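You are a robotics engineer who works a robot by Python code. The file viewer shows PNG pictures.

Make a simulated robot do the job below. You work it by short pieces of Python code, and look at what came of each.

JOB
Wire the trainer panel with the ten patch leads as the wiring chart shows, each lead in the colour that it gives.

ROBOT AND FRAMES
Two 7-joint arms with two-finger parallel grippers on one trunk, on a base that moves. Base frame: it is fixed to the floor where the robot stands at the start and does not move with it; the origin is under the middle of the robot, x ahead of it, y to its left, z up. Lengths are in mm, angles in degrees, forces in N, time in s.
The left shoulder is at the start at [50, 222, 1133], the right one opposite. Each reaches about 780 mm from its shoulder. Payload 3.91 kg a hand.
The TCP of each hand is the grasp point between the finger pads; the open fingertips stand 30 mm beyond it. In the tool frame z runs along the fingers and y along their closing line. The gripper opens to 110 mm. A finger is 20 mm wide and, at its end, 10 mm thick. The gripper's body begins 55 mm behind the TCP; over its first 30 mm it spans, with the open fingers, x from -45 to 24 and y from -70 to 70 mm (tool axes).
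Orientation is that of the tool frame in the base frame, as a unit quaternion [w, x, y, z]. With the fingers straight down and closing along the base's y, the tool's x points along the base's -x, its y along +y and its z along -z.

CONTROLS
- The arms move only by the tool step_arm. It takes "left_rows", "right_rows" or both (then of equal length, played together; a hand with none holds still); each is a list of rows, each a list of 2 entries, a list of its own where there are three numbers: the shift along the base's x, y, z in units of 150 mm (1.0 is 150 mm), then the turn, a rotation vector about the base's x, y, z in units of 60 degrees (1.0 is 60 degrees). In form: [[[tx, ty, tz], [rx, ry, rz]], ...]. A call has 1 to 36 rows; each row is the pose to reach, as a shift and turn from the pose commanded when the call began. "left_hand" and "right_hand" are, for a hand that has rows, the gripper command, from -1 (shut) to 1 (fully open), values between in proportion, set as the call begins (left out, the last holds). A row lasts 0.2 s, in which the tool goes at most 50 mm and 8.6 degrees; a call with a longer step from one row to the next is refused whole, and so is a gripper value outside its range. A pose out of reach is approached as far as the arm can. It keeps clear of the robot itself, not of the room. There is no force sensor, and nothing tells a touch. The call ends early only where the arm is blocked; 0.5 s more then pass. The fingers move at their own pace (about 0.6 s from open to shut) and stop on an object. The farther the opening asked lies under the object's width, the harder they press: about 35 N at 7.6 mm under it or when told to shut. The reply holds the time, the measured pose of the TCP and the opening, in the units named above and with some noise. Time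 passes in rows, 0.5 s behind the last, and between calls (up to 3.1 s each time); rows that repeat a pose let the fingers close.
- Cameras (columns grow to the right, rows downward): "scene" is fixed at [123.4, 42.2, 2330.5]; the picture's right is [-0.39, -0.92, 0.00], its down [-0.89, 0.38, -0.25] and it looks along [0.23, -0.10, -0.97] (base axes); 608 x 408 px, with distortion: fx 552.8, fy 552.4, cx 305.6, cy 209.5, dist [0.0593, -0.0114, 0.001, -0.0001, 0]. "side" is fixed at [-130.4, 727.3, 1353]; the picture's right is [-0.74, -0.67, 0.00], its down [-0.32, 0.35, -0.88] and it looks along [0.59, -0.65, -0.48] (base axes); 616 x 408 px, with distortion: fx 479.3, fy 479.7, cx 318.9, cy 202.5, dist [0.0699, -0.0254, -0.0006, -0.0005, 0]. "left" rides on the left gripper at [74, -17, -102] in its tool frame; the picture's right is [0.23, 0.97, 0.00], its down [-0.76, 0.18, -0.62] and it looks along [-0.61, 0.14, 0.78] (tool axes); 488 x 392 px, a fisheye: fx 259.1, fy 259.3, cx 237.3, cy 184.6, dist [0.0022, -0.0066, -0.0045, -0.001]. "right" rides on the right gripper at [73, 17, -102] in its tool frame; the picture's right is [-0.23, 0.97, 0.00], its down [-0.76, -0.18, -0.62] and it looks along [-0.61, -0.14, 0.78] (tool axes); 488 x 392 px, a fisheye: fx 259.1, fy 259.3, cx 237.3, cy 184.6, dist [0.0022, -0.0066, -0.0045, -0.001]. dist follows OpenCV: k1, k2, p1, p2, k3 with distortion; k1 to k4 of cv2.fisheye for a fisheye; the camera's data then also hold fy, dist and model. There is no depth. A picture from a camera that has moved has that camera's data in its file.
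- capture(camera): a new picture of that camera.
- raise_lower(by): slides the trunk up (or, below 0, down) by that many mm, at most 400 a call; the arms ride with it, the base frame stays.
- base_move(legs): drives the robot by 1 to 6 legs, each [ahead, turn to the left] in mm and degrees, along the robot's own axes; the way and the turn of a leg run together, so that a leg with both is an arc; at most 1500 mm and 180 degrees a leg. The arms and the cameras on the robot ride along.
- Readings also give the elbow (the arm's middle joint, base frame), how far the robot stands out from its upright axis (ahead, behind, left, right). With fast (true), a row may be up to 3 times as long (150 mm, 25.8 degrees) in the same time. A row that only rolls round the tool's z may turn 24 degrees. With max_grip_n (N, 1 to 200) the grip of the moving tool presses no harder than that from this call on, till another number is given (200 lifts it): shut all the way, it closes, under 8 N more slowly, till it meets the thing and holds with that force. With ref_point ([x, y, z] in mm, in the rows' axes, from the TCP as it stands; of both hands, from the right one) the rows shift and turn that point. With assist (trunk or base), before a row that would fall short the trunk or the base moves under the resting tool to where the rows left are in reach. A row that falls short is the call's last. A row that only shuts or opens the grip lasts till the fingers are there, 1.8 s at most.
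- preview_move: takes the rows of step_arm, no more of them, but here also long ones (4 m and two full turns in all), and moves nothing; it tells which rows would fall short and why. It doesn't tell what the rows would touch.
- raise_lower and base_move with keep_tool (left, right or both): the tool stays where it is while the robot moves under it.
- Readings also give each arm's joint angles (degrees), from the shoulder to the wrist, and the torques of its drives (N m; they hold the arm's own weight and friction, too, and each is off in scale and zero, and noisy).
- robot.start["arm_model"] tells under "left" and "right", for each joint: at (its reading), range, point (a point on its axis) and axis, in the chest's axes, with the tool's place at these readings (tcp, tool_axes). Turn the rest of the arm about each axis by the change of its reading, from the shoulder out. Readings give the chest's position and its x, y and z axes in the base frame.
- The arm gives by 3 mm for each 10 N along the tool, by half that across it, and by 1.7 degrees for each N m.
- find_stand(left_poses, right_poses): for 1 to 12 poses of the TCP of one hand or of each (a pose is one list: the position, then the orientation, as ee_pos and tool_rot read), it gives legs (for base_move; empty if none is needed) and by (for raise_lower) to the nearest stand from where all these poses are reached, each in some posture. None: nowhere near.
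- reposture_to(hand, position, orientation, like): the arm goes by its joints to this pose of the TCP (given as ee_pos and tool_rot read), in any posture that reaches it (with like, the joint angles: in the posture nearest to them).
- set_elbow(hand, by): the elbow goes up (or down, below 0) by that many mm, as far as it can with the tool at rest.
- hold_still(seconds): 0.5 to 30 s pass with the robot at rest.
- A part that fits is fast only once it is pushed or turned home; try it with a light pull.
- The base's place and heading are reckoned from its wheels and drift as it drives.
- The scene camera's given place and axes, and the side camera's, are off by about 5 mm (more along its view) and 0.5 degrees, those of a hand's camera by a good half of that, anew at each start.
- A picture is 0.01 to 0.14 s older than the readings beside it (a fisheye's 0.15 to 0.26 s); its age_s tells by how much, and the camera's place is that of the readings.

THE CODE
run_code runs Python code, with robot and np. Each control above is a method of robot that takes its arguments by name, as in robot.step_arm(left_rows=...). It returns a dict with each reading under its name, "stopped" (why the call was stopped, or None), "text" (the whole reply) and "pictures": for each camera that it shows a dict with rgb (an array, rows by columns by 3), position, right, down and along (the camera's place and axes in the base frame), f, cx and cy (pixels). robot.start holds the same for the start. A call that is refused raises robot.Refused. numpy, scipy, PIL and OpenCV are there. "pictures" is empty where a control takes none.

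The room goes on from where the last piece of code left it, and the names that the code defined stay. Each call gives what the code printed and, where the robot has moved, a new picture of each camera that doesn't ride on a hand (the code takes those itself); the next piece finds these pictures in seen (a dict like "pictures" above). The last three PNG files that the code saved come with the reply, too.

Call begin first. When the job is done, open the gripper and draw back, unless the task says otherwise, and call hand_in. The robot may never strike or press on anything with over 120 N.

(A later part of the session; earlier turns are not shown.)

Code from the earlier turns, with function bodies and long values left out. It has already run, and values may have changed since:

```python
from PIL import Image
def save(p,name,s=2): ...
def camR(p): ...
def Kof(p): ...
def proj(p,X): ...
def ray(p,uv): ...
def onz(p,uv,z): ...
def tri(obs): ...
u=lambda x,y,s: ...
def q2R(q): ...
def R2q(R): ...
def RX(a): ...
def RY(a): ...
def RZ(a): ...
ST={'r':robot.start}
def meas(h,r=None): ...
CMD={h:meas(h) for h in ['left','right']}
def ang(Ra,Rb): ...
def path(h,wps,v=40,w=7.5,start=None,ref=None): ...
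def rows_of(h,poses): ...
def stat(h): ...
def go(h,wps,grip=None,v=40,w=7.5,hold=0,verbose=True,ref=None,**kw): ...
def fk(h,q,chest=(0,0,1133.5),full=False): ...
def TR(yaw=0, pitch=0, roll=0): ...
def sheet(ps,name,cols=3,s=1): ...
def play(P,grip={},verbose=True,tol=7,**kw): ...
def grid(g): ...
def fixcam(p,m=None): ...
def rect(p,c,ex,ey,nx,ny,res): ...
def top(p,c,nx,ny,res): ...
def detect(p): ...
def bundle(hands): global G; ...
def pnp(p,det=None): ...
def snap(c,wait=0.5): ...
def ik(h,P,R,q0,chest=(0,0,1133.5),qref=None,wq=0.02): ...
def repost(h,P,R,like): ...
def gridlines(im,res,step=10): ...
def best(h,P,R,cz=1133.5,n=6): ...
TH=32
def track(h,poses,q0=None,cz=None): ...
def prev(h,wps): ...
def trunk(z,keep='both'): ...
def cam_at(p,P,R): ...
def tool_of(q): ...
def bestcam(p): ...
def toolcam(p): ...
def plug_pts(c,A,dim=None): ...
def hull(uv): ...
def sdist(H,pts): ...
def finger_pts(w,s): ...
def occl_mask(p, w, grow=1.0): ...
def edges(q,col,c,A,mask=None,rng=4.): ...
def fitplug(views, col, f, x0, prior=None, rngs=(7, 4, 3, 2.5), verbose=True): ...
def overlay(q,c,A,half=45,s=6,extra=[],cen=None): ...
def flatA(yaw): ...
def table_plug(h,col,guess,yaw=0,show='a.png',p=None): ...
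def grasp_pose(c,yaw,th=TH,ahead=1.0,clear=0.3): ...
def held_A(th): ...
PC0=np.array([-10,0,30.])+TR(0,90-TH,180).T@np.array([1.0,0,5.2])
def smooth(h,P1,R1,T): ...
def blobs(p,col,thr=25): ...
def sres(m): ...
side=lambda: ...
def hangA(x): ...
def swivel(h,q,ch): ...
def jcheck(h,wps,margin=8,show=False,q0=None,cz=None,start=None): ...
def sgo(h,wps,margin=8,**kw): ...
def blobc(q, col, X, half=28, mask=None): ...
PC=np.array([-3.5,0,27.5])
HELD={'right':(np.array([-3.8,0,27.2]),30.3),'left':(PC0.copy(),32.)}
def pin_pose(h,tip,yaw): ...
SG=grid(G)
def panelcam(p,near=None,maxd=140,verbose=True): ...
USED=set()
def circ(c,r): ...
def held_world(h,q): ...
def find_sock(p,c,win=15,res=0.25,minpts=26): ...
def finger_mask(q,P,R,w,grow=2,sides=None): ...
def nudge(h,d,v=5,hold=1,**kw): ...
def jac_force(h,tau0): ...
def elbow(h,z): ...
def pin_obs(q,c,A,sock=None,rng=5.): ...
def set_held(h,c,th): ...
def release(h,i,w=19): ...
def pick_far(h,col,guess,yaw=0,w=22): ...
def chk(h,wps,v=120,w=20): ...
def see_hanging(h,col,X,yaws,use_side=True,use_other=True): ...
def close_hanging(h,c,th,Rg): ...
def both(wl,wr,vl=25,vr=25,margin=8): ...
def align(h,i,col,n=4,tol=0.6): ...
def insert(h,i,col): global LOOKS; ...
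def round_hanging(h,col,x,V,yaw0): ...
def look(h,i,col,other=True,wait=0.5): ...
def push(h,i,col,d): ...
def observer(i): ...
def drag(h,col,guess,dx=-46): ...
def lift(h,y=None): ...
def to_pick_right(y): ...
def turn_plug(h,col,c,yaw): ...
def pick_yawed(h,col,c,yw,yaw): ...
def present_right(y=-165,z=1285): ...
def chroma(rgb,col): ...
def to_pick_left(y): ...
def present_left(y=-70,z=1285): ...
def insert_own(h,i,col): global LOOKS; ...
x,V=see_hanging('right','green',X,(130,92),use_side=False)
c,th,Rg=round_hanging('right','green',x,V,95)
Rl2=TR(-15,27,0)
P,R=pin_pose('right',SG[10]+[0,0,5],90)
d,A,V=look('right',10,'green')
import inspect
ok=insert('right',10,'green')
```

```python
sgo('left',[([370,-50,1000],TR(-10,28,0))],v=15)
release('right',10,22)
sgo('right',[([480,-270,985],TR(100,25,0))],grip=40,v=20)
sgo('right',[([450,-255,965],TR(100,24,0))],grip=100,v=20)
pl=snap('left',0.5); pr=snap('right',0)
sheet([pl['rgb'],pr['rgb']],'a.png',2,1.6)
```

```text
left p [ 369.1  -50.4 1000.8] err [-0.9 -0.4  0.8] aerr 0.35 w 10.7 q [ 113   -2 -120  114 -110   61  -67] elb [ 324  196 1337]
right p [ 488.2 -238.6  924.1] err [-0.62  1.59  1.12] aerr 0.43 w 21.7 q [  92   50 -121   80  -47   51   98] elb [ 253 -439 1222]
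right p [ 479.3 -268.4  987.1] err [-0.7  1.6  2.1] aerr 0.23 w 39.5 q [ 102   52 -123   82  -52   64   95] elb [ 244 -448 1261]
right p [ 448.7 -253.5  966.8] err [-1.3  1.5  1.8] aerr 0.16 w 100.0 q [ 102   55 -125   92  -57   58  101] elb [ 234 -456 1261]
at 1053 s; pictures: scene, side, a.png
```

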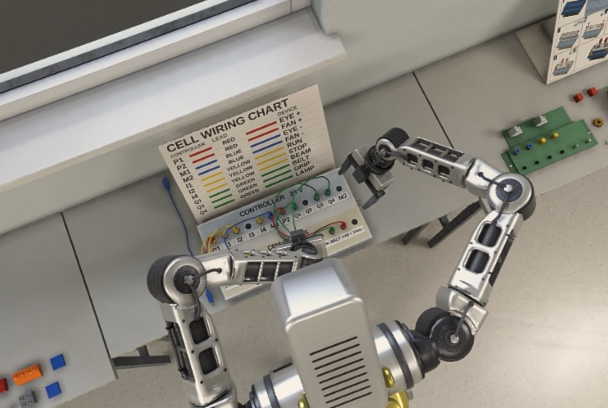

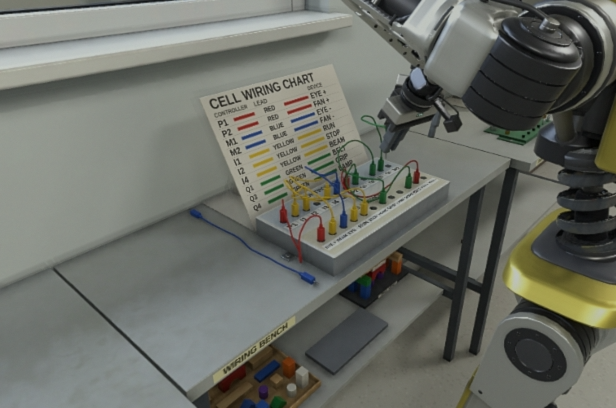

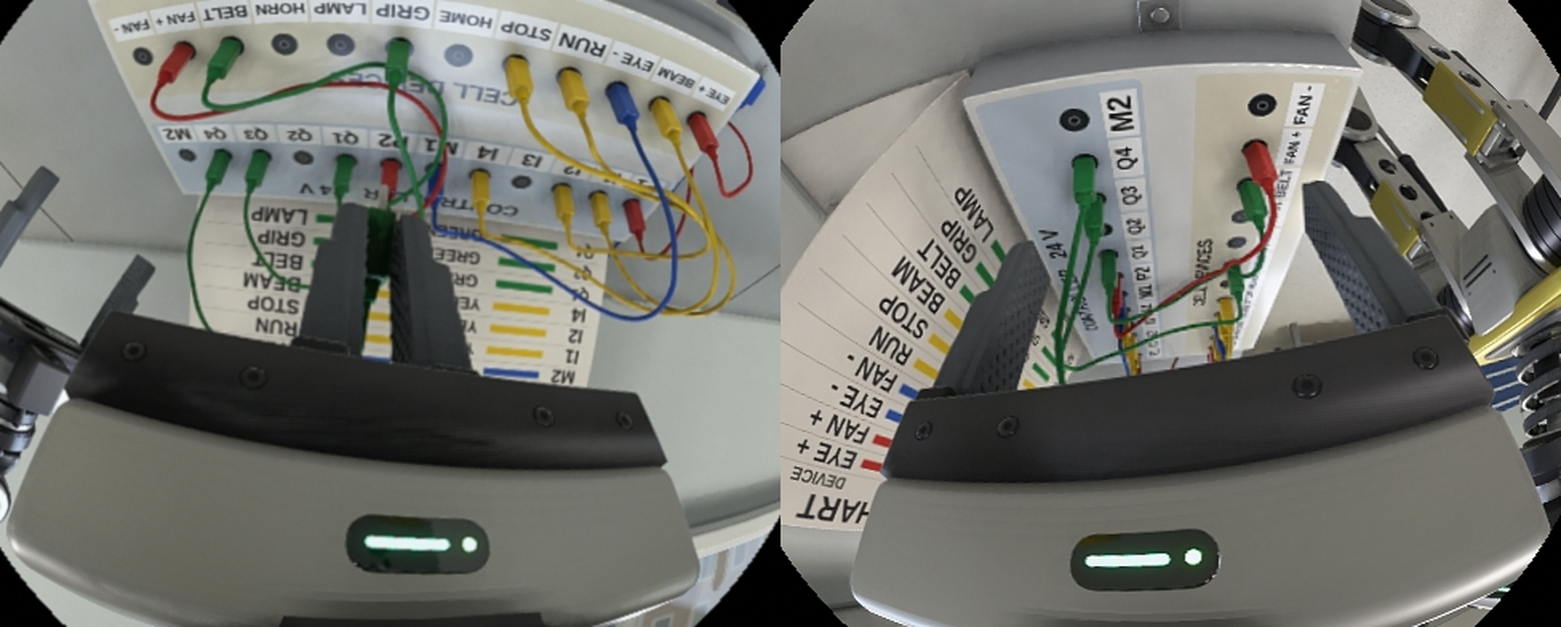

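```python
elbow('left',1250)
P,R=pin_pose('left',SG[19]+[0,0,5],-5)
print(P,HELD['left'])
wps=[(P+[-25,15,90],R),(P+[-32,0,40],R,12),(P+[-32,0,5],R,12),(P+[-3,0,3],R,6),(P,R,8)]
print(jcheck('left',wps,4))
sgo('left',wps,v=20,margin=4)
LOOKS=[]; look('left',19,'green')
pl=snap('left',0); pr=snap('right',0)
sheet([pl['rgb'],pr['rgb']],'b.png',2,1.6)
```

```text
left p [ 369.4  -51.3 1000.4] err [-0.6 -1.3  0.4] aerr 0.35 w 10.7 q [  95    5 -108  114 -121   78  -75] elb [ 349  231 1256]
[366.41 -89.5  898.96] (array([-5.06,  0.5 , 28.39]), 32.0)
(True, array([  82.91,   -7.67, -118.72,   98.5 , -133.88,   75.94,  -63.01]))
left p [368.1 -89.9 900.7] err [ 1.69 -0.4   1.74] aerr 0.18 w 10.7 q [  83   -8 -119   99 -134   75  -62] elb [ 340  166 1191]
tip [-1.21 -1.38  6.78] x [ 0.23  0.2  -1.02] s [4, 2] pin [33, 32] rms 0.21
at 1058 s; pictures: scene, side, a.png, b.png
```

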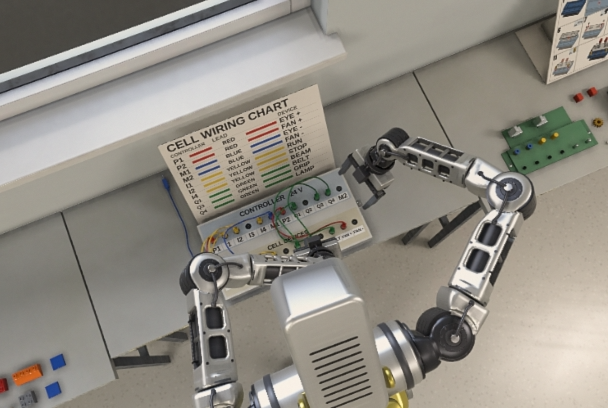

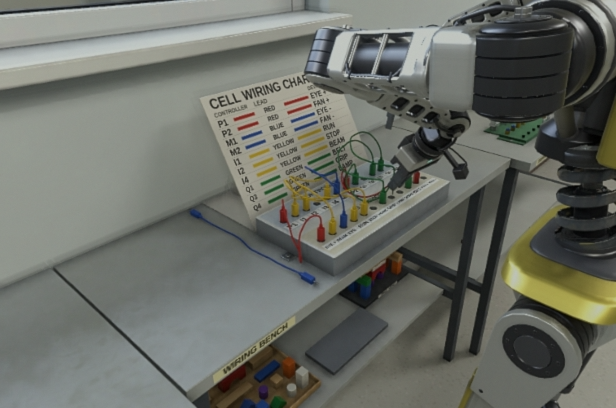

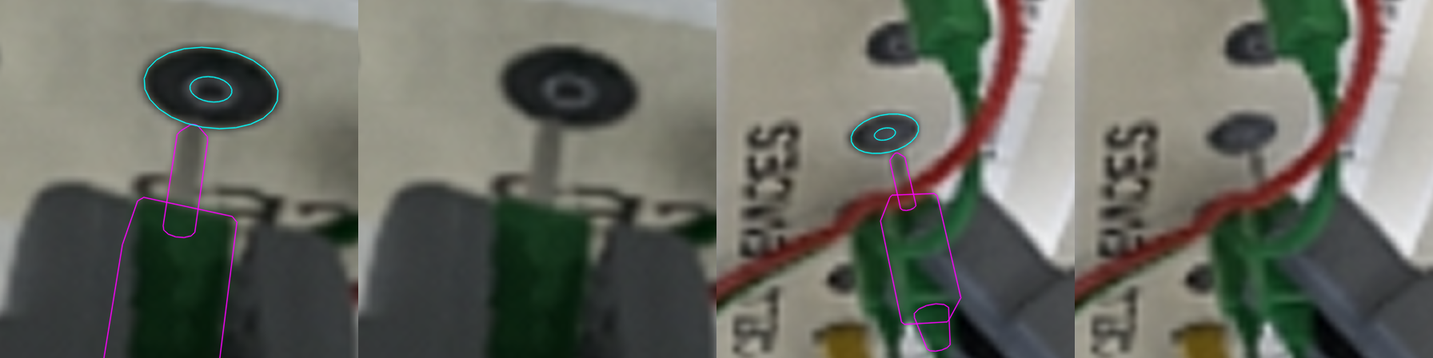

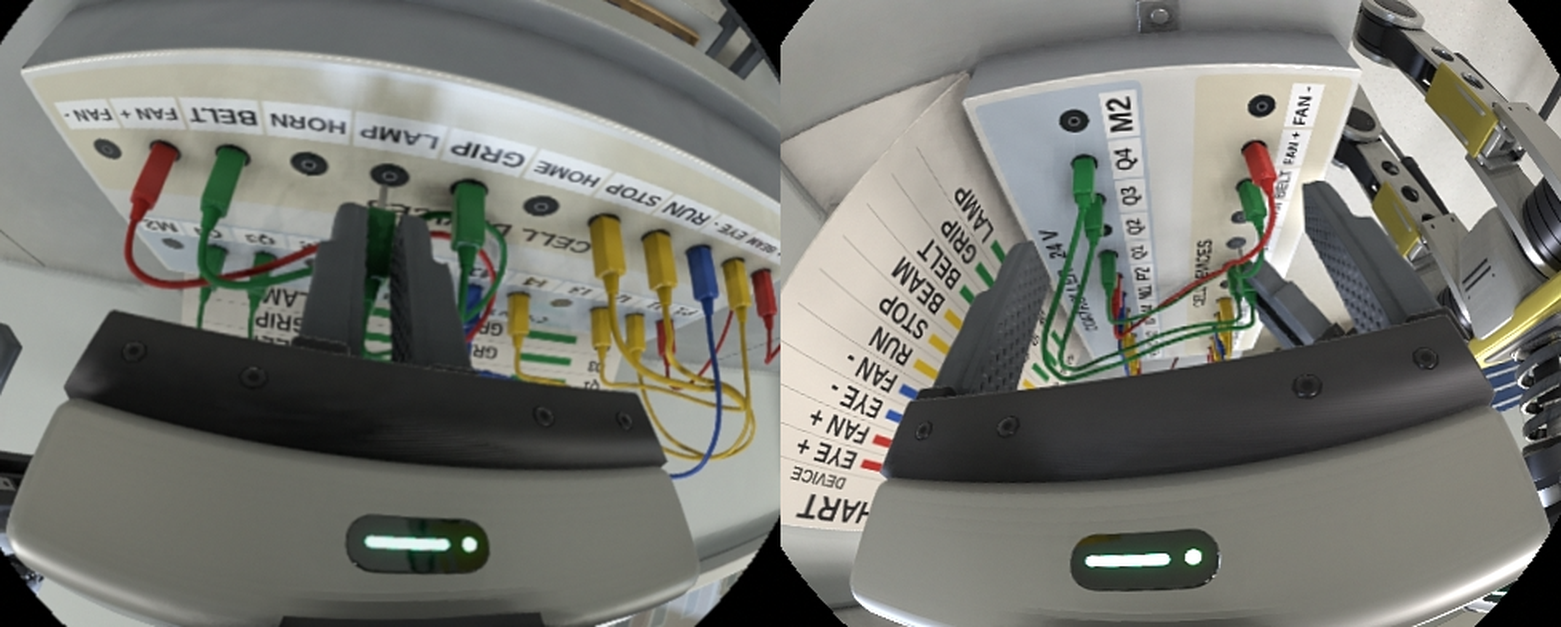

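```python
ok=insert('left',19,'green'); print(ok)
```

```text
tip [-1.07 -1.32  6.85] x [ 0.   -0.02 -0.  ] s [4, 2] pin [35, 33] rms 0.22
tip [-0.78 -0.26  3.79] x [ 0.01  0.01 -0.06] s [4, 2] pin [44, 37] rms 0.16
tip [-0.92 -0.45  3.9 ] x [ 0.04 -0.03  0.  ] s [4, 2] pin [44, 40] rms 0.17
tip [0.41 0.12 3.99] x [ 0.04 -0.03 -0.13] s [4, 2] pin [37, 25] rms 0.24
tip [ 0.07  0.13 -6.01] x [0.15 0.05 0.04] s [4] pin [None] rms 0.26
tip [  0.05   0.09 -13.53] x [0.16 0.02 0.07] s [3] pin [None] rms 0.23
tip [  0.03   0.07 -13.43] x [ 0.07 -0.03  0.05] s [3] pin [None] rms 0.25
cmd/lag/F -6/-1.2/4N -11/1.8/7N -15/3.2/9N -18/4.2/13N -20/6.1/20N -22/7.6/22N -14/0.3/5N -12/-1.3/-2N -18/4.5/10N -14/0.8/3N
SEATED
True
at 1071 s; pictures: scene, side, a.png
```

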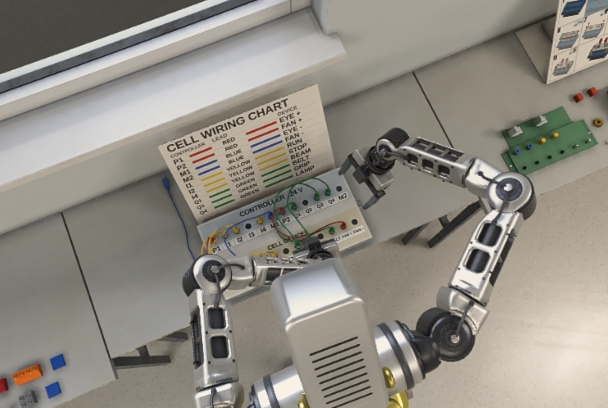

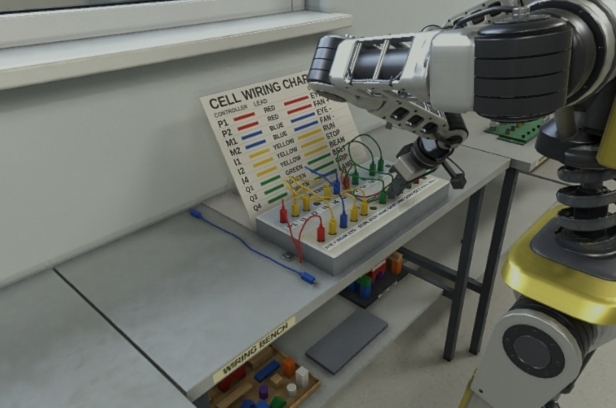

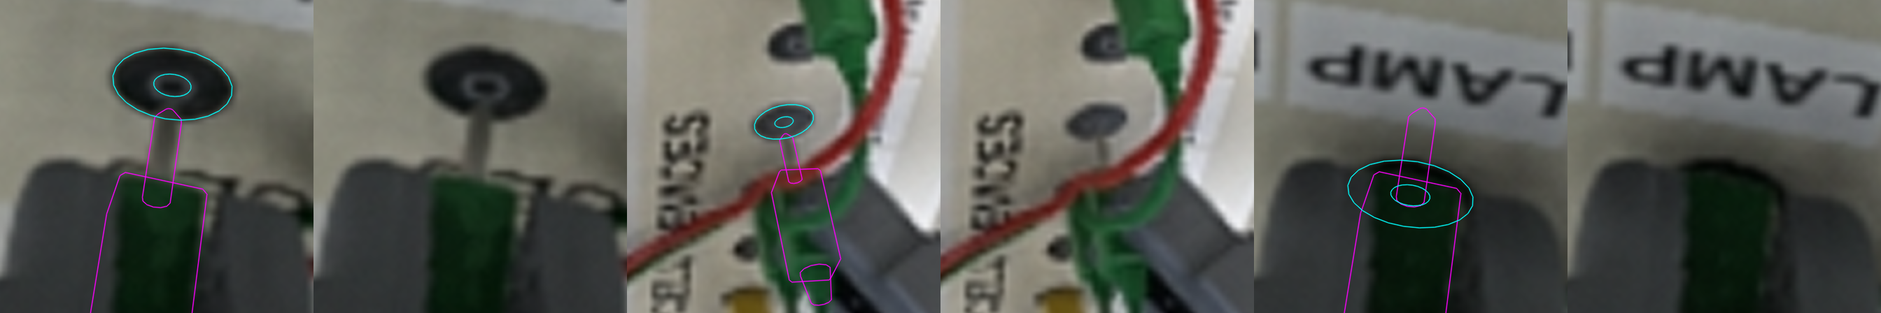

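```python
release('left',19,18)
sgo('left',[([330,-85,1000],TR(0,22,0),20),([400,-70,1070],TR(-5,3,0))],v=30,margin=4)
pl=snap('left',0.5); pr=snap('right',0)
sheet([pl['rgb'],pr['rgb']],'a.png',2,1.6)
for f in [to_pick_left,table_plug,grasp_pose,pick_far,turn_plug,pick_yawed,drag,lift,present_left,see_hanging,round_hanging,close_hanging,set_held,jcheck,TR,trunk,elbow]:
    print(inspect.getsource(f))
```

```text
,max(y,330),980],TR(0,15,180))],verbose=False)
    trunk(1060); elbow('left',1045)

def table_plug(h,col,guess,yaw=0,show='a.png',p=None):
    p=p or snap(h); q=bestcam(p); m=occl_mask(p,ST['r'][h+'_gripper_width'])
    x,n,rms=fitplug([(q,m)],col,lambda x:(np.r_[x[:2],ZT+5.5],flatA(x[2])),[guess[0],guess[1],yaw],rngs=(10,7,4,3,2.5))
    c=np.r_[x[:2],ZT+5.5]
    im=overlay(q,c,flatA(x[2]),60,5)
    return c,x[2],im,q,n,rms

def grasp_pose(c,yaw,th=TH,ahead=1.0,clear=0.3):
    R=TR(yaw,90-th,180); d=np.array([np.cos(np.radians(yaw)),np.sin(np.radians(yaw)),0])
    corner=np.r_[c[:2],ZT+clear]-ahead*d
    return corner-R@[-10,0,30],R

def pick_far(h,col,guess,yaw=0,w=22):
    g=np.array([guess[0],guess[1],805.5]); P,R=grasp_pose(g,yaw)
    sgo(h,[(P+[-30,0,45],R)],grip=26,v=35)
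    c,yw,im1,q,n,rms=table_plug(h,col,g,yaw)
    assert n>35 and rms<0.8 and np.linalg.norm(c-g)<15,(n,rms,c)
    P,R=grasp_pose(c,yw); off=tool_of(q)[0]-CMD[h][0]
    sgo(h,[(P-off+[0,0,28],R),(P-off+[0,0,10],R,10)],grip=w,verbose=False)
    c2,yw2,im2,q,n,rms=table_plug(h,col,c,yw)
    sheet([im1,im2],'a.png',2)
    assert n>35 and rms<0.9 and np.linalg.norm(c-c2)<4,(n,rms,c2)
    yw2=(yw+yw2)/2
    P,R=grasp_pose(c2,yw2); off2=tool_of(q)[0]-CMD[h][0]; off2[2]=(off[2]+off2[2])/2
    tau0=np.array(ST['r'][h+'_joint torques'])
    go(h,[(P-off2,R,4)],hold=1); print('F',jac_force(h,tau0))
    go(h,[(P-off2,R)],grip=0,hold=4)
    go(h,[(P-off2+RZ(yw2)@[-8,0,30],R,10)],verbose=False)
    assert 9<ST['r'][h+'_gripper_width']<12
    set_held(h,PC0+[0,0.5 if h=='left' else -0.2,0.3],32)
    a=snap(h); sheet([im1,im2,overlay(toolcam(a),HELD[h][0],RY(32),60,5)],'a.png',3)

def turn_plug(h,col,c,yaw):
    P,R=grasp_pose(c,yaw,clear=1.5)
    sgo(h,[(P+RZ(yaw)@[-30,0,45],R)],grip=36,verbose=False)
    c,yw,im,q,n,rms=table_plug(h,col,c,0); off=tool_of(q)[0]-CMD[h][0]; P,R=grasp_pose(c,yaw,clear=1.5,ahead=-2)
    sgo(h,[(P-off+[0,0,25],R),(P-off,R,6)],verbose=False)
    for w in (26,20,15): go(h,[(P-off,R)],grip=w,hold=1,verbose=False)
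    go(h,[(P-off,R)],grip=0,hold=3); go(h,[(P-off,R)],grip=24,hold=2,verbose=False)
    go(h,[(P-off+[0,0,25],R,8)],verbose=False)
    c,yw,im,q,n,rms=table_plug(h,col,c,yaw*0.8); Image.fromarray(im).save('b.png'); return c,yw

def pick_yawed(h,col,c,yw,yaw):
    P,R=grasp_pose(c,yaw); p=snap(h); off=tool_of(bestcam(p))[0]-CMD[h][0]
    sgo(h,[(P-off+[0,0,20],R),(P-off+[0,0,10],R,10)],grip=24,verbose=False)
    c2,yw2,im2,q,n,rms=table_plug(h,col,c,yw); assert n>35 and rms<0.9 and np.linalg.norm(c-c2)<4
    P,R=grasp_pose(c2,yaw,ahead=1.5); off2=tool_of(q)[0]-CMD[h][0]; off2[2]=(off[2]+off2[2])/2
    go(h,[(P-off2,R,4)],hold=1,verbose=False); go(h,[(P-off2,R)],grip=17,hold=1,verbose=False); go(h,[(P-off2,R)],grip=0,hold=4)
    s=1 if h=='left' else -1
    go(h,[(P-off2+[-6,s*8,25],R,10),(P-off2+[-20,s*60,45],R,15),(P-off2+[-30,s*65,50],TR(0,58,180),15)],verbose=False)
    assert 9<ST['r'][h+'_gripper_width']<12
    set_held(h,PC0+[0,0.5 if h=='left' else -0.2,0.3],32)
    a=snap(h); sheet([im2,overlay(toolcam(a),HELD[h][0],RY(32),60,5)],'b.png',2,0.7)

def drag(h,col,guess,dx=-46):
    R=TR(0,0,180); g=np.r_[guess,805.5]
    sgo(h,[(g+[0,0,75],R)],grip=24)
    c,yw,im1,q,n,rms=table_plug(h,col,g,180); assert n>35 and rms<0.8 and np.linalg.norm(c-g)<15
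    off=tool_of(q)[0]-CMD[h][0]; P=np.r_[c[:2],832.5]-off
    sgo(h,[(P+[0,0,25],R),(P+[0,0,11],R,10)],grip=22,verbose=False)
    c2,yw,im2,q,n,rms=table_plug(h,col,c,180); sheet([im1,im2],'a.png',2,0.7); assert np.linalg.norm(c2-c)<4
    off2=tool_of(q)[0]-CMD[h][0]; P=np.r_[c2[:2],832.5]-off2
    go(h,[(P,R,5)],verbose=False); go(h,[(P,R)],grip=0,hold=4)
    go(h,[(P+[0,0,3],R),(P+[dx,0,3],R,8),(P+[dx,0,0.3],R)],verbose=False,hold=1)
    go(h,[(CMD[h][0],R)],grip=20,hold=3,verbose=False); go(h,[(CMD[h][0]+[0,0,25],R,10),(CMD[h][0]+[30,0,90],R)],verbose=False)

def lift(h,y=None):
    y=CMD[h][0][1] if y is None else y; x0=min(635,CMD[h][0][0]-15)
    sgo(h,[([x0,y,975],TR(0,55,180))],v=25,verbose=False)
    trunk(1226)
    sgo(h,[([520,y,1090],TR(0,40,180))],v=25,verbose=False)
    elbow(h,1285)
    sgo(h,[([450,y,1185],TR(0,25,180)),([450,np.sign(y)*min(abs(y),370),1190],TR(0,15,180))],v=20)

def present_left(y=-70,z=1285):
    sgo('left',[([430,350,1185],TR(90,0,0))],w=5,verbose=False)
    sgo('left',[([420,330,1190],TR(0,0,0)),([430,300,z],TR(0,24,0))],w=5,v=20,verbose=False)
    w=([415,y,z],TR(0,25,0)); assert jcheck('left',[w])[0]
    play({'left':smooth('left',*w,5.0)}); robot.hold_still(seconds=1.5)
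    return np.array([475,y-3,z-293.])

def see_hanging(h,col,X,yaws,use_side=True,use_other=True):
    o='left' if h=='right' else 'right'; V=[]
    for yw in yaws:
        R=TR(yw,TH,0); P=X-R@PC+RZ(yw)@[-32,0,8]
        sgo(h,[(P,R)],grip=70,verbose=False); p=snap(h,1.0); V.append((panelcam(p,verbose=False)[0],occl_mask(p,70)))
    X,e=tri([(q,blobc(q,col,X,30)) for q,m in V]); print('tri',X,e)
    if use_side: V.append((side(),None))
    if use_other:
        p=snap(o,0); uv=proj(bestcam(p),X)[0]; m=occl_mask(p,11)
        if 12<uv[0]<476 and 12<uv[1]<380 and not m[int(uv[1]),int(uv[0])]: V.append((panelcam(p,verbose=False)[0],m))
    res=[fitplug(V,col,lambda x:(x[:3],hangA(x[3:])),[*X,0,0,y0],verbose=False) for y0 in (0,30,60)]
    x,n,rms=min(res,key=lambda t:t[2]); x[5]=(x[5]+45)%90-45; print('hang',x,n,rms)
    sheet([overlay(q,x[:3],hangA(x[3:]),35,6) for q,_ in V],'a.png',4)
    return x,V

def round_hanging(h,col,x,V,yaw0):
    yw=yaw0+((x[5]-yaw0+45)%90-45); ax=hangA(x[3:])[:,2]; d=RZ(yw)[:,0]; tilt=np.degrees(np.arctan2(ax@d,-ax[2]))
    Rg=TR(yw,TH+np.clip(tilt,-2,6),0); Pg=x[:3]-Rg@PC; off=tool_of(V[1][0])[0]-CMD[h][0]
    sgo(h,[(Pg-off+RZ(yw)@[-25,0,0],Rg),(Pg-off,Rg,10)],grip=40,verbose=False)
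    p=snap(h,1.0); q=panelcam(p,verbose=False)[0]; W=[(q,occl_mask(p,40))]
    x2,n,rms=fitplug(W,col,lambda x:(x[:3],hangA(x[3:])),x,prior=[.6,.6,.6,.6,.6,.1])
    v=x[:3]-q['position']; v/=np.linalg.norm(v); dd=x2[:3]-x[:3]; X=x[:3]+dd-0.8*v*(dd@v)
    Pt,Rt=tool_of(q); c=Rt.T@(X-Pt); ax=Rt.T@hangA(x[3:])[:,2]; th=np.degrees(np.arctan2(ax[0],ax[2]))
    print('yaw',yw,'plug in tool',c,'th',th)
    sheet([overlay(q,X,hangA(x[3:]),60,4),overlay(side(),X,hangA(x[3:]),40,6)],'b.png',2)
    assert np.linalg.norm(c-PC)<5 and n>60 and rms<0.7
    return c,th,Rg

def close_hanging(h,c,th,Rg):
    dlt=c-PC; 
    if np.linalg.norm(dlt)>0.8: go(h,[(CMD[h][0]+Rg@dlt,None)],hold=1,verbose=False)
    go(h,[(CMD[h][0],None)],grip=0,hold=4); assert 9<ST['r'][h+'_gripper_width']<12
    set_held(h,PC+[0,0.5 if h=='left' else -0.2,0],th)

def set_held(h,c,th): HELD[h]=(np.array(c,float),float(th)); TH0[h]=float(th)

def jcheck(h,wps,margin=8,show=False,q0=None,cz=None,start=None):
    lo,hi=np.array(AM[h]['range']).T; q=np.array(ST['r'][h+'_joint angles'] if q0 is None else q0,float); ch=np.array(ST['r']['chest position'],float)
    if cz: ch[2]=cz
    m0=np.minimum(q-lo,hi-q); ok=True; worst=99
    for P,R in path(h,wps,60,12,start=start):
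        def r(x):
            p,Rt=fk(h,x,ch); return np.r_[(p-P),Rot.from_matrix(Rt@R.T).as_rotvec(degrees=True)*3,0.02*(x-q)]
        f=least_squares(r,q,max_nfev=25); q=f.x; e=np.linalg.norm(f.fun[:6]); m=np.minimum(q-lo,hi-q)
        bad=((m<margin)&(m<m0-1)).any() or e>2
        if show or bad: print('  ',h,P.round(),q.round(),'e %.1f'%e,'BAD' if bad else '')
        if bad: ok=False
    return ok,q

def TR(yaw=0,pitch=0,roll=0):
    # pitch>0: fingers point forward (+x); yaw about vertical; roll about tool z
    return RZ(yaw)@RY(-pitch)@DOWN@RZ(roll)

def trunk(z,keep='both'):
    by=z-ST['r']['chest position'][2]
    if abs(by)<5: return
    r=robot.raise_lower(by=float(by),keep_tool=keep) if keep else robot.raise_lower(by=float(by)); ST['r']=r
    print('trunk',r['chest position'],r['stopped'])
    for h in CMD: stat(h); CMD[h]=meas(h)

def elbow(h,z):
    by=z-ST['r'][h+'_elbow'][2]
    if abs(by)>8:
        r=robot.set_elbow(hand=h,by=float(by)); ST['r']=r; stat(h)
at 1076 s; pictures: scene, side, a.png
```

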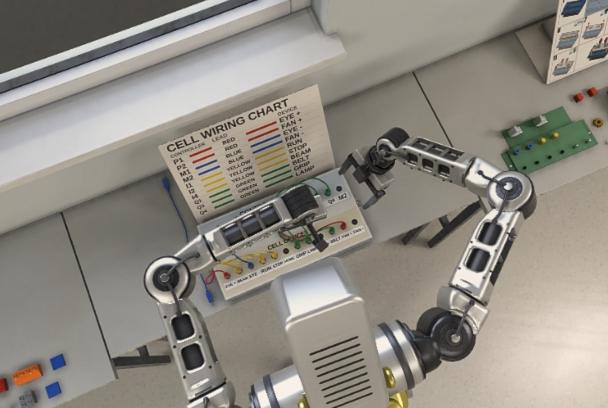

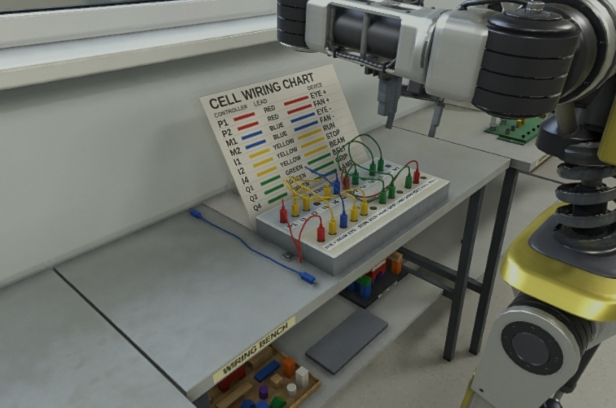

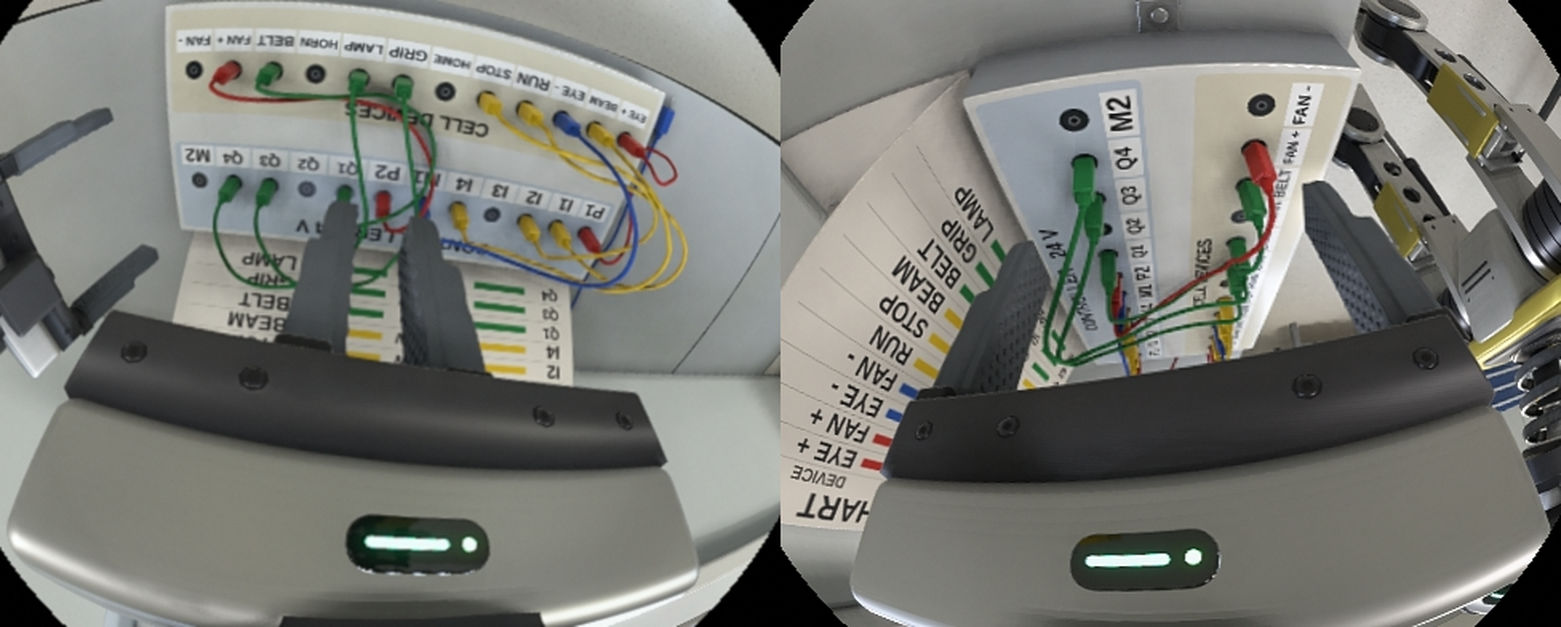

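```python
for h in CMD: stat(h)
print(ST['r']['chest position'])
print([k for k in ST['r'].keys()])
print(PC,PC0,TH)
```

```text
left p [ 398.6  -69.2 1072.6] err [-1.4  0.8  2.6] aerr 0.15 w 17.6 q [ 94   3 -90  89 -89  89 -99] elb [ 349  217 1260]
right p [ 449.2 -255.1  968. ] err [-0.8 -0.1  3. ] aerr 0.13 w 100.0 q [ 101   55 -125   91  -57   57  100] elb [ 236 -453 1268]
[0.2, -0.4, 1241.3]
['stopped', 'text', 'time', 'left_ee_pos', 'left_tool_rot', 'left_gripper_width', 'left_joint angles', 'left_joint torques', 'left_elbow', 'right_ee_pos', 'right_tool_rot', 'right_gripper_width', 'right_joint angles', 'right_joint torques', 'right_elbow', 'trunk travel left (down, up)', 'robot x, y, heading', 'stands out', 'chest position', 'chest axes', 'pictures']
[-3.5  0.  27.5] [-5.06  0.   28.09] 32
at 1076 s; pictures: none, as the robot has not moved
```

```python
sgo('right',[([450,-290,1010],TR(100,30,0))],grip=70,v=25)
print(jcheck('right',[([450,-290,1011],TR(100,30,0))],cz=1150))
print(jcheck('right',[([450,-290,1011],TR(100,30,0))],cz=1060))
to_pick_left(285)
```

```text
right p [ 449.8 -290.  1011.2] err [-0.2  0.   1.2] aerr 0.51 w 70.4 q [ 103   61 -121   88  -51   66   92] elb [ 208 -476 1271]
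(True, array([ 114.  ,   62.21, -118.37,   88.62,  -48.94,   77.89,   98.1 ]))
(True, array([ 122.86,   59.9 , -115.04,   84.31,  -45.29,   89.05,  102.81]))
left p [ 398.8  277.7 1069.2] err [-1.2 -2.3 -0.8] aerr 0.16 w 25.7 q [  76   66  -70  118  -96   96 -130] elb [ 187  484 1213]
trunk [-0.8, -1.2, 1060.4] None
left p [479.1 329.1 981.5] err [-0.9 -0.9  1.5] aerr 0.33 w 25.7 q [  81   61  -59  100 -100  102   35] elb [ 208  475 1046]
right p [ 450.  -290.1 1011.3] err [ 0.  -0.1  1.3] aerr 0.62 w 70.4 q [ 124   60 -116   85  -45   88  103] elb [ 193 -467 1144]
at 1091 s; pictures: scene, side
```

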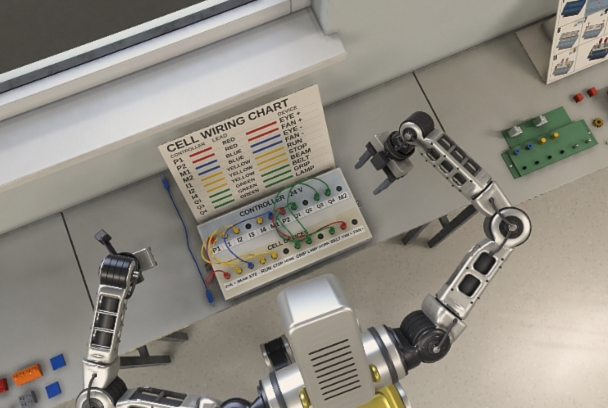

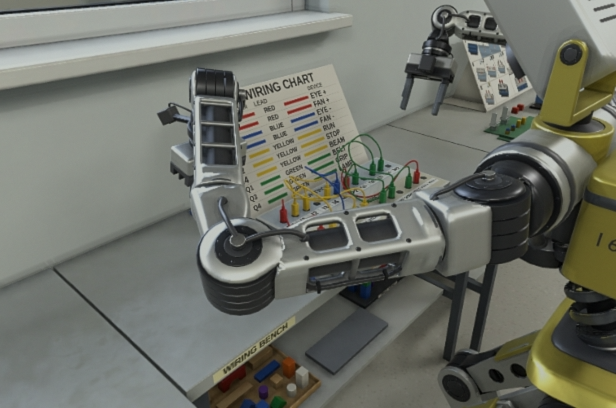

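```python
sgo('left',[([590,320,930],TR(-15,42,180)),([630,285,890],TR(-22,52,180))],v=25)
p=snap('left',0.6)
c,yw,im,q,n,rms=table_plug('left','blue',[707,220],0,p=p); print(c,yw,n,rms)
sheet([p['rgb'],im],'a.png',2,1.5)
```

```text
left p [631.4 285.3 886.7] err [ 1.4  0.3 -3.3] aerr 0.49 w 25.7 q [  61   53  -58   84 -112   45    5] elb [225 447 977]
fit [709.76 214.06   0.38] n [70] rms 0.20
[709.76 214.06 805.5 ] 0.38203703353464 70 0.20240605955636773
Traceback (most recent call last):
  File "code99", line 4, in <module>
    sheet([p['rgb'],im],'a.png',2,1.5)
    ~~~~~^^^^^^^^^^^^^^^^^^^^^^^^^^^^^
  File "code4", line 23, in sheet
    for i,im in enumerate(ims): M[i//cols*H:(i//cols+1)*H,i%cols*W:(i%cols+1)*W]=im
                                ~^^^^^^^^^^^^^^^^^^^^^^^^^^^^^^^^^^^^^^^^^^^^^^^
ValueError: could not broadcast input array from shape (600,600,3) into shape (392,488,3)
at 1095 s; pictures: scene, side
```

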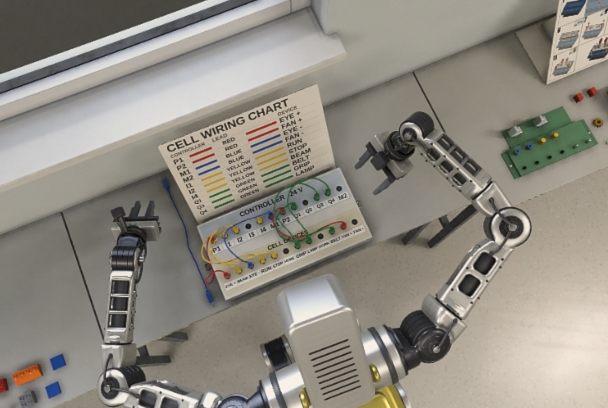

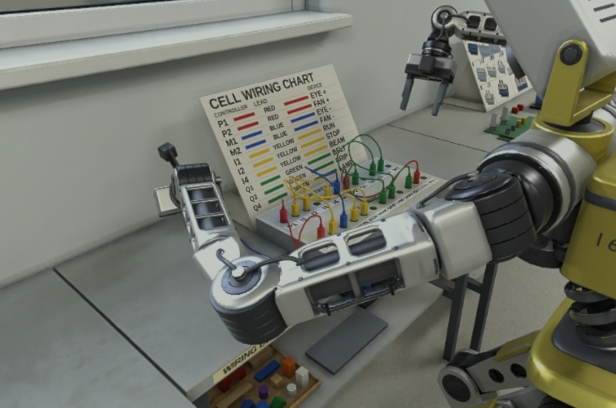

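```python
img=Image.fromarray(p['rgb']).resize((976,784),Image.BICUBIC)
from PIL import ImageDraw
dr=ImageDraw.Draw(img)
for yy,colr in ((176,'magenta'),(190,'cyan')):
    for a,b in (([545,yy,845],[710,yy,1066]),([545,yy,800],[745,yy,800])):
        pts=proj(q,np.linspace(a,b,30))*2+0.5
        dr.line([tuple(t) for t in pts],fill=colr)
img.save('a.png'); Image.fromarray(im).save('b.png')
for yaw in (-20,-22,-25):
    P,R=grasp_pose(c,yaw)
    print(yaw,P.round(1))
    for x in (-45,24):
        for z in (-55,-85):
            for y in (-70,70):
                w_=P+R@[x,y,z]
                if w_[1]<230: print('   ',(x,y,z),w_.round())
    print('  cam',(P+R@[74,-17,-102]).round())
```

```text
-20 [689.9 221.3 824.7]
    (-45, 70, -55) [600. 180. 816.]
    (-45, 70, -85) [576. 188. 832.]
    (24, 70, -55) [634. 167. 874.]
    (24, 70, -85) [610. 176. 890.]
  cam [651. 253. 941.]
-22 [690.2 222.  824.7]
    (-45, 70, -55) [599. 183. 816.]
    (-45, 70, -85) [575. 193. 832.]
    (24, 70, -55) [632. 170. 874.]
    (24, 70, -85) [609. 179. 890.]
  cam [653. 255. 941.]
-25 [690.6 223.  824.7]
    (-45, 70, -55) [597. 189. 816.]
    (-45, 70, -85) [574. 200. 832.]
    (24, 70, -55) [630. 174. 874.]
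    (24, 70, -85) [607. 185. 890.]
  cam [655. 258. 941.]
at 1095 s; pictures: a.png, b.png
```

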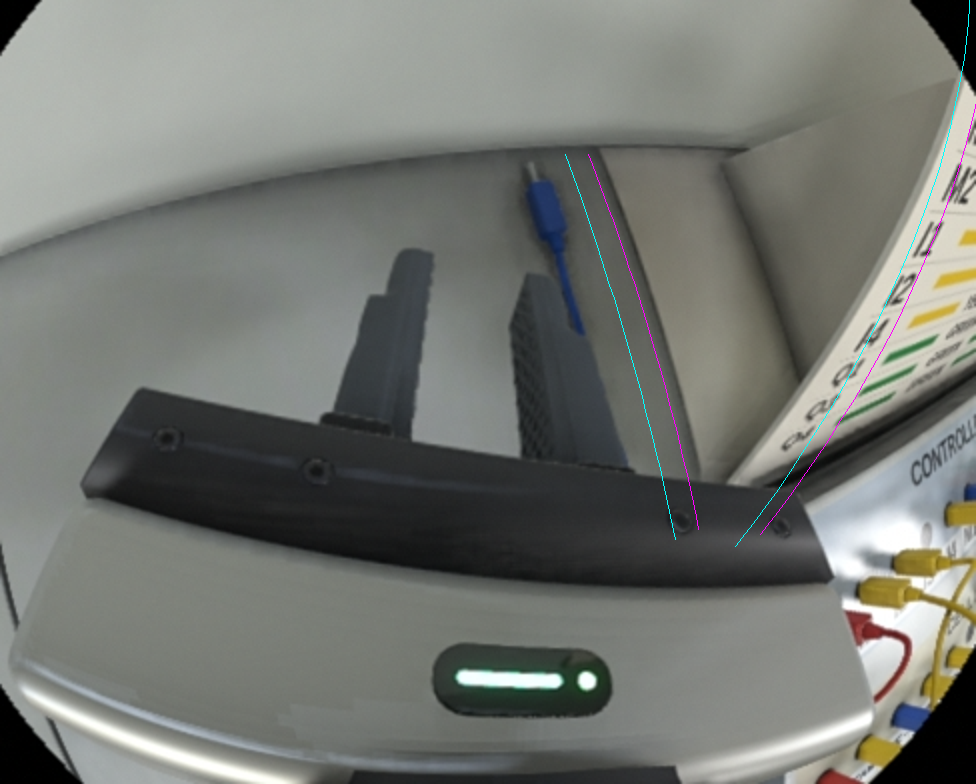

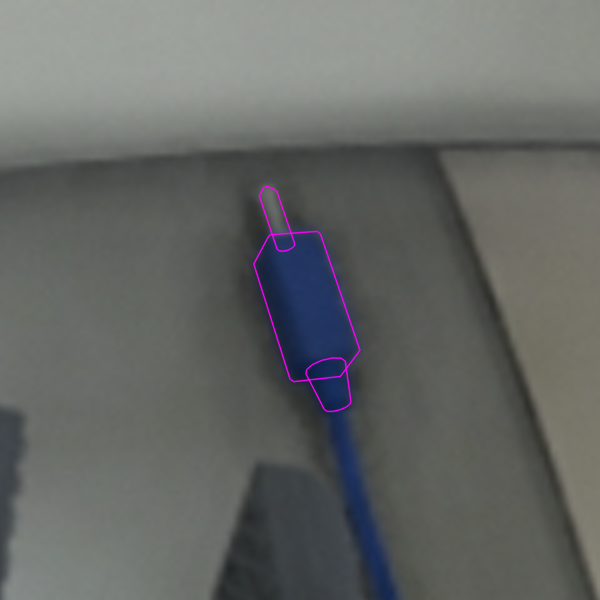

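```python
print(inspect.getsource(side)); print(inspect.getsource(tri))
s=side()
Image.fromarray(s['rgb'][70:260,170:330]).resize((800,950),Image.BICUBIC).save('a.png')
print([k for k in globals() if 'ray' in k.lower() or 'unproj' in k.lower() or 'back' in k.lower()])
for yaw in (-30,-35):
    P,R=grasp_pose(c,yaw)
    print(yaw,P.round(1),jcheck('left',[(P+RZ(yaw)@[-30,0,45],R),(P,R)]))
    for x in (-45,24):
        for z in (-55,-85,-120):
            w_=P+R@[x,70,z]
            print('   ',(x,70,z),w_.round())
```

```text
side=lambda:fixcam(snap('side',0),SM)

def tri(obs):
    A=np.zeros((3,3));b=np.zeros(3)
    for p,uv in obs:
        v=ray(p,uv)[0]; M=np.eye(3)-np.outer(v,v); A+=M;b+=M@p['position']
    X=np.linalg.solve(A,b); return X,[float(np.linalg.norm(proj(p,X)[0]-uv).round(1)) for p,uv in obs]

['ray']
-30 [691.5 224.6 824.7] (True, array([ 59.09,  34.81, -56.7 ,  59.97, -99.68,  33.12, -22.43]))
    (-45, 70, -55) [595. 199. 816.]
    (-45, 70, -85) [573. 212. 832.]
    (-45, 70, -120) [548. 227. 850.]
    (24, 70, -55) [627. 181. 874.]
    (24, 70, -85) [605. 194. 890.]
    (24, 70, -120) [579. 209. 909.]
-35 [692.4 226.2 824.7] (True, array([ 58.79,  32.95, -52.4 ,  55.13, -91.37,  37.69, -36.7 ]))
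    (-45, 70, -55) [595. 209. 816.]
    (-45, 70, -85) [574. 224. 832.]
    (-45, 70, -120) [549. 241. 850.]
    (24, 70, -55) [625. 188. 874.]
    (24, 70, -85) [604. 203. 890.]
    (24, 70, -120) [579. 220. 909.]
at 1095 s; pictures: a.png
```

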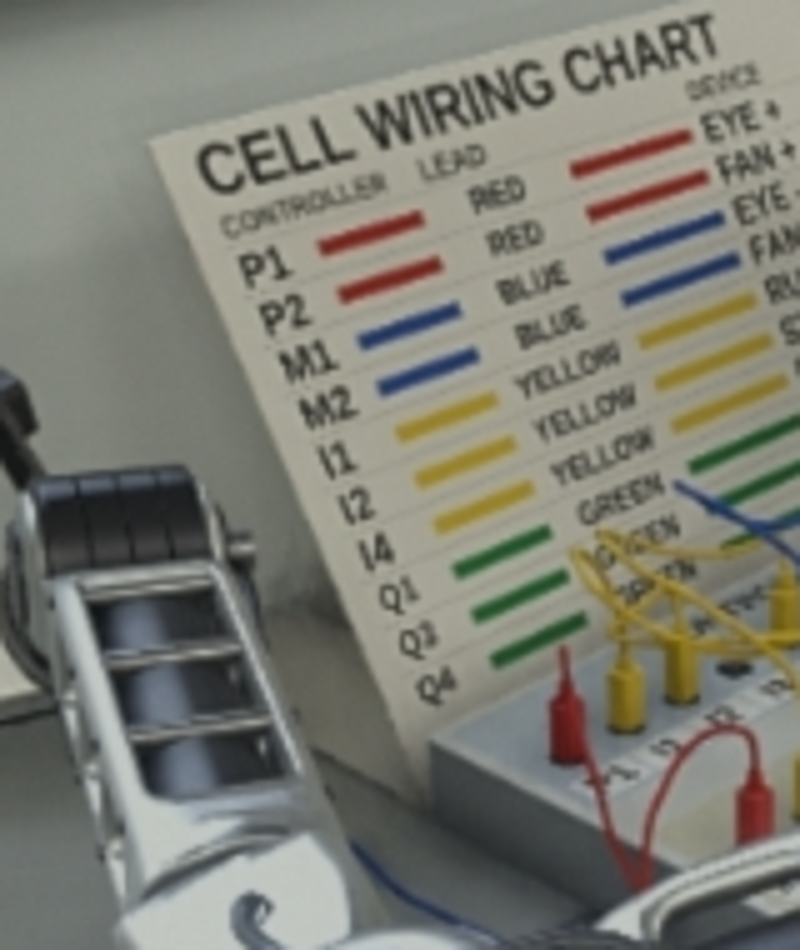

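```python
e_s=[np.array([150,143])/5+[170,70]-0.4,np.array([420,795])/5+[170,70]-0.4]
e_h=[np.array([728,485])/2-0.25,np.array([868,283])/2-0.25,np.array([958,78])/2-0.25]
n1=np.cross(ray(s,e_s[0])[0],ray(s,e_s[1])[0])
for uv in e_h:
    v=ray(q,uv)[0]; t=((s['position']-q['position'])@n1)/(v@n1); print((q['position']+t*v).round(1))
n2=np.cross(ray(q,e_h[0])[0],ray(q,e_h[2])[0])
for uv in e_s:
    v=ray(s,uv)[0]; t=((q['position']-s['position'])@n2)/(v@n2); print((s['position']+t*v).round(1))
```

```text
[565.7 172.3 824.9]
[622.5 170.8 921. ]
[658.1 169.7 980.9]
[ 706.4  168.4 1062.4]
[556.2 172.5 808.9]
at 1095 s; pictures: none, as the robot has not moved
```

```python
c,yw=turn_plug('left','blue',c,-28); print(c,yw)
```

```text
fit [707.89 214.49   0.81] n [86] rms 0.23
left p [692.5 222.3 827.8] err [-0.03  0.7   0.3 ] aerr 0.44 w 10.8 q [  60   35  -58   62 -105   32  -15] elb [274 378 944]
fit [714.09 209.99 -18.22] n [98] rms 0.37
[714.09 209.99 805.5 ] -18.217742790479125
at 1105 s; pictures: scene, side, b.png
```

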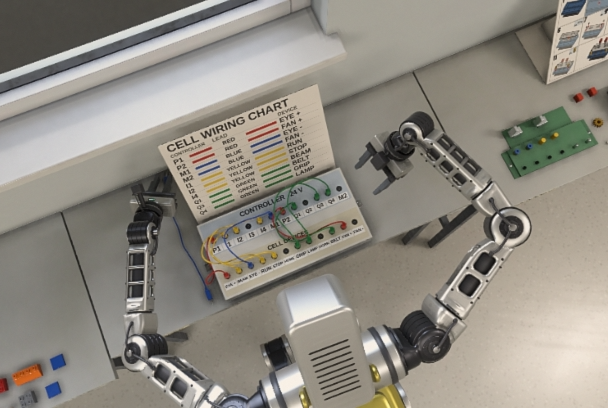

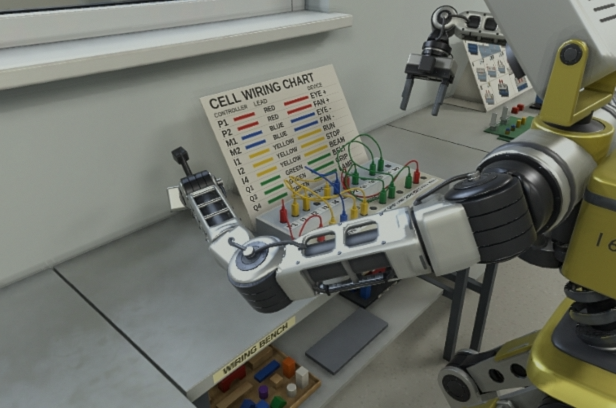

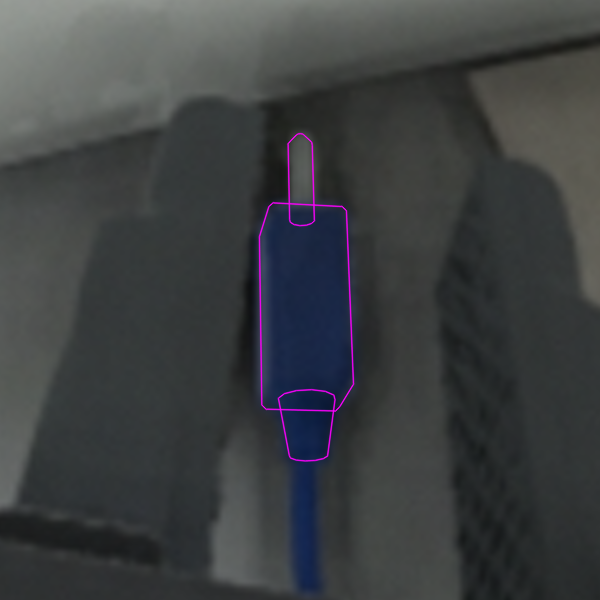

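```python
pick_yawed('left','blue',c,yw,-26); stat('left')
```

```text
fit [713.76 210.58 -18.97] n [90] rms 0.39
left p [694.5 221.5 824.7] err [-0.11  1.62 -1.22] aerr 0.38 w 10.9 q [  60   34  -59   62 -108   32  -11] elb [276 378 942]
left p [664.6 285.1 875.1] err [-0.01  0.22 -0.82] aerr 0.36 w 10.9 q [  58   44  -56   83 -149   49   42] elb [246 417 950]
at 1113 s; pictures: scene, side, b.png
```

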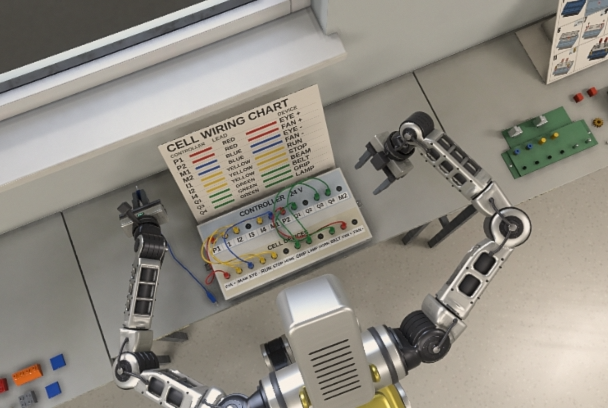

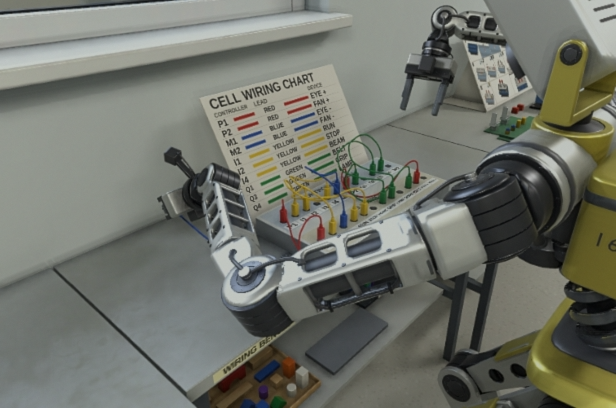

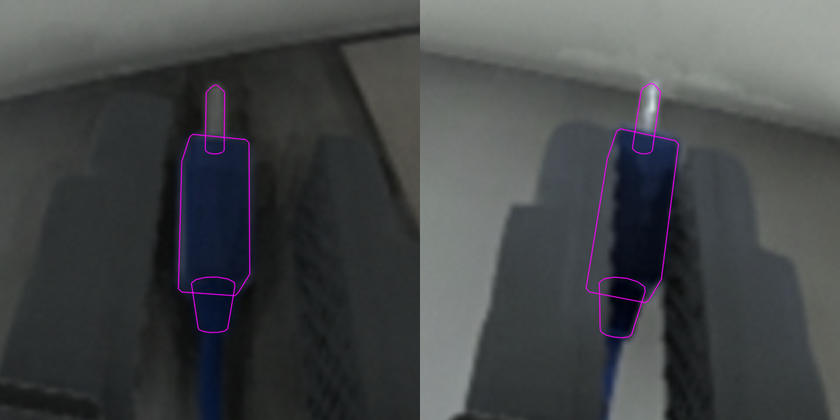

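```python
lift('left',325)
```

```text
trunk [0.5, 0.3, 1224.6] None
left p [635.1 326.7 973.8] err [ 0.1  1.7 -1.2] aerr 0.40 w 10.9 q [  50   50  -56   83 -148   41   42] elb [ 212  436 1099]
right p [ 449.9 -288.9 1008.9] err [-0.1  1.2 -2.4] aerr 0.22 w 70.4 q [ 106   61 -122   88  -50   68   93] elb [ 204 -475 1261]
left p [ 518.3  327.1 1089.9] err [-1.7  2.1 -0.1] aerr 0.33 w 10.9 q [ 121   68 -126  112 -114   52   53] elb [ 167  492 1284]
left p [ 449.3  324.4 1189.4] err [-0.7 -0.6 -0.6] aerr 0.21 w 10.9 q [ 134   64 -116  104  -78   87   37] elb [ 163  481 1323]
at 1123 s; pictures: scene, side
```

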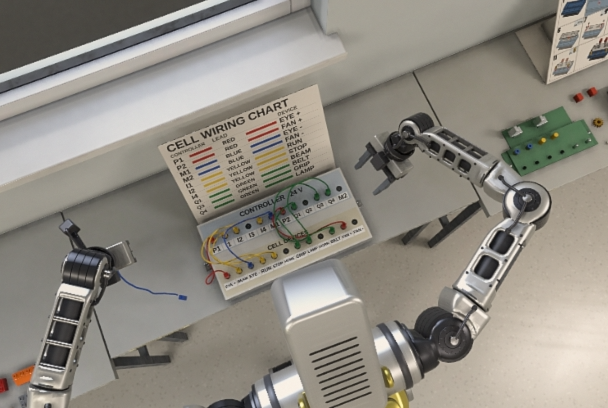

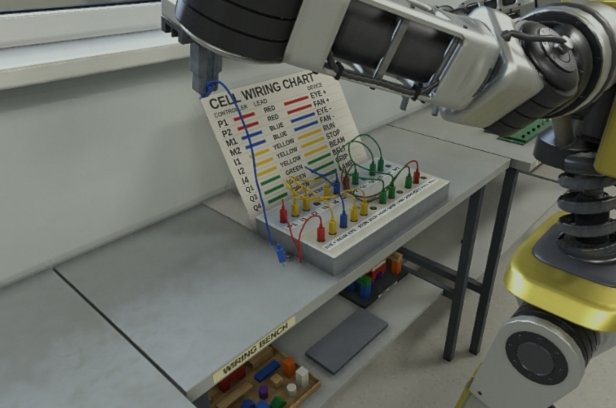

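```python
sgo('right',[([450,-260,1040],TR(100,30,0))],grip=70,v=25)
X=present_left(y=-85,z=1315)+[0,9,0]
s=side(); pr=snap('right',0)
print(X,proj(s,X),proj(bestcam(pr),X))
Image.fromarray(pr['rgb']).resize((976,784),Image.BICUBIC).save('a.png')
```

```text
right p [ 451.1 -259.2 1042.1] err [1.1 0.8 2.1] aerr 0.30 w 70.4 q [ 109   59 -120   91  -50   69   99] elb [ 212 -471 1274]
left p [ 413.3  -85.5 1316. ] err [-1.7 -0.5  1. ] aerr 0.46 w 10.9 q [ 135   -2  -93   73  -69   92 -104] elb [ 260  189 1431]
[ 475.  -79. 1022.] [[360.07 113.82]] [[221.85 223.61]]
at 1147 s; pictures: scene, side, a.png
```

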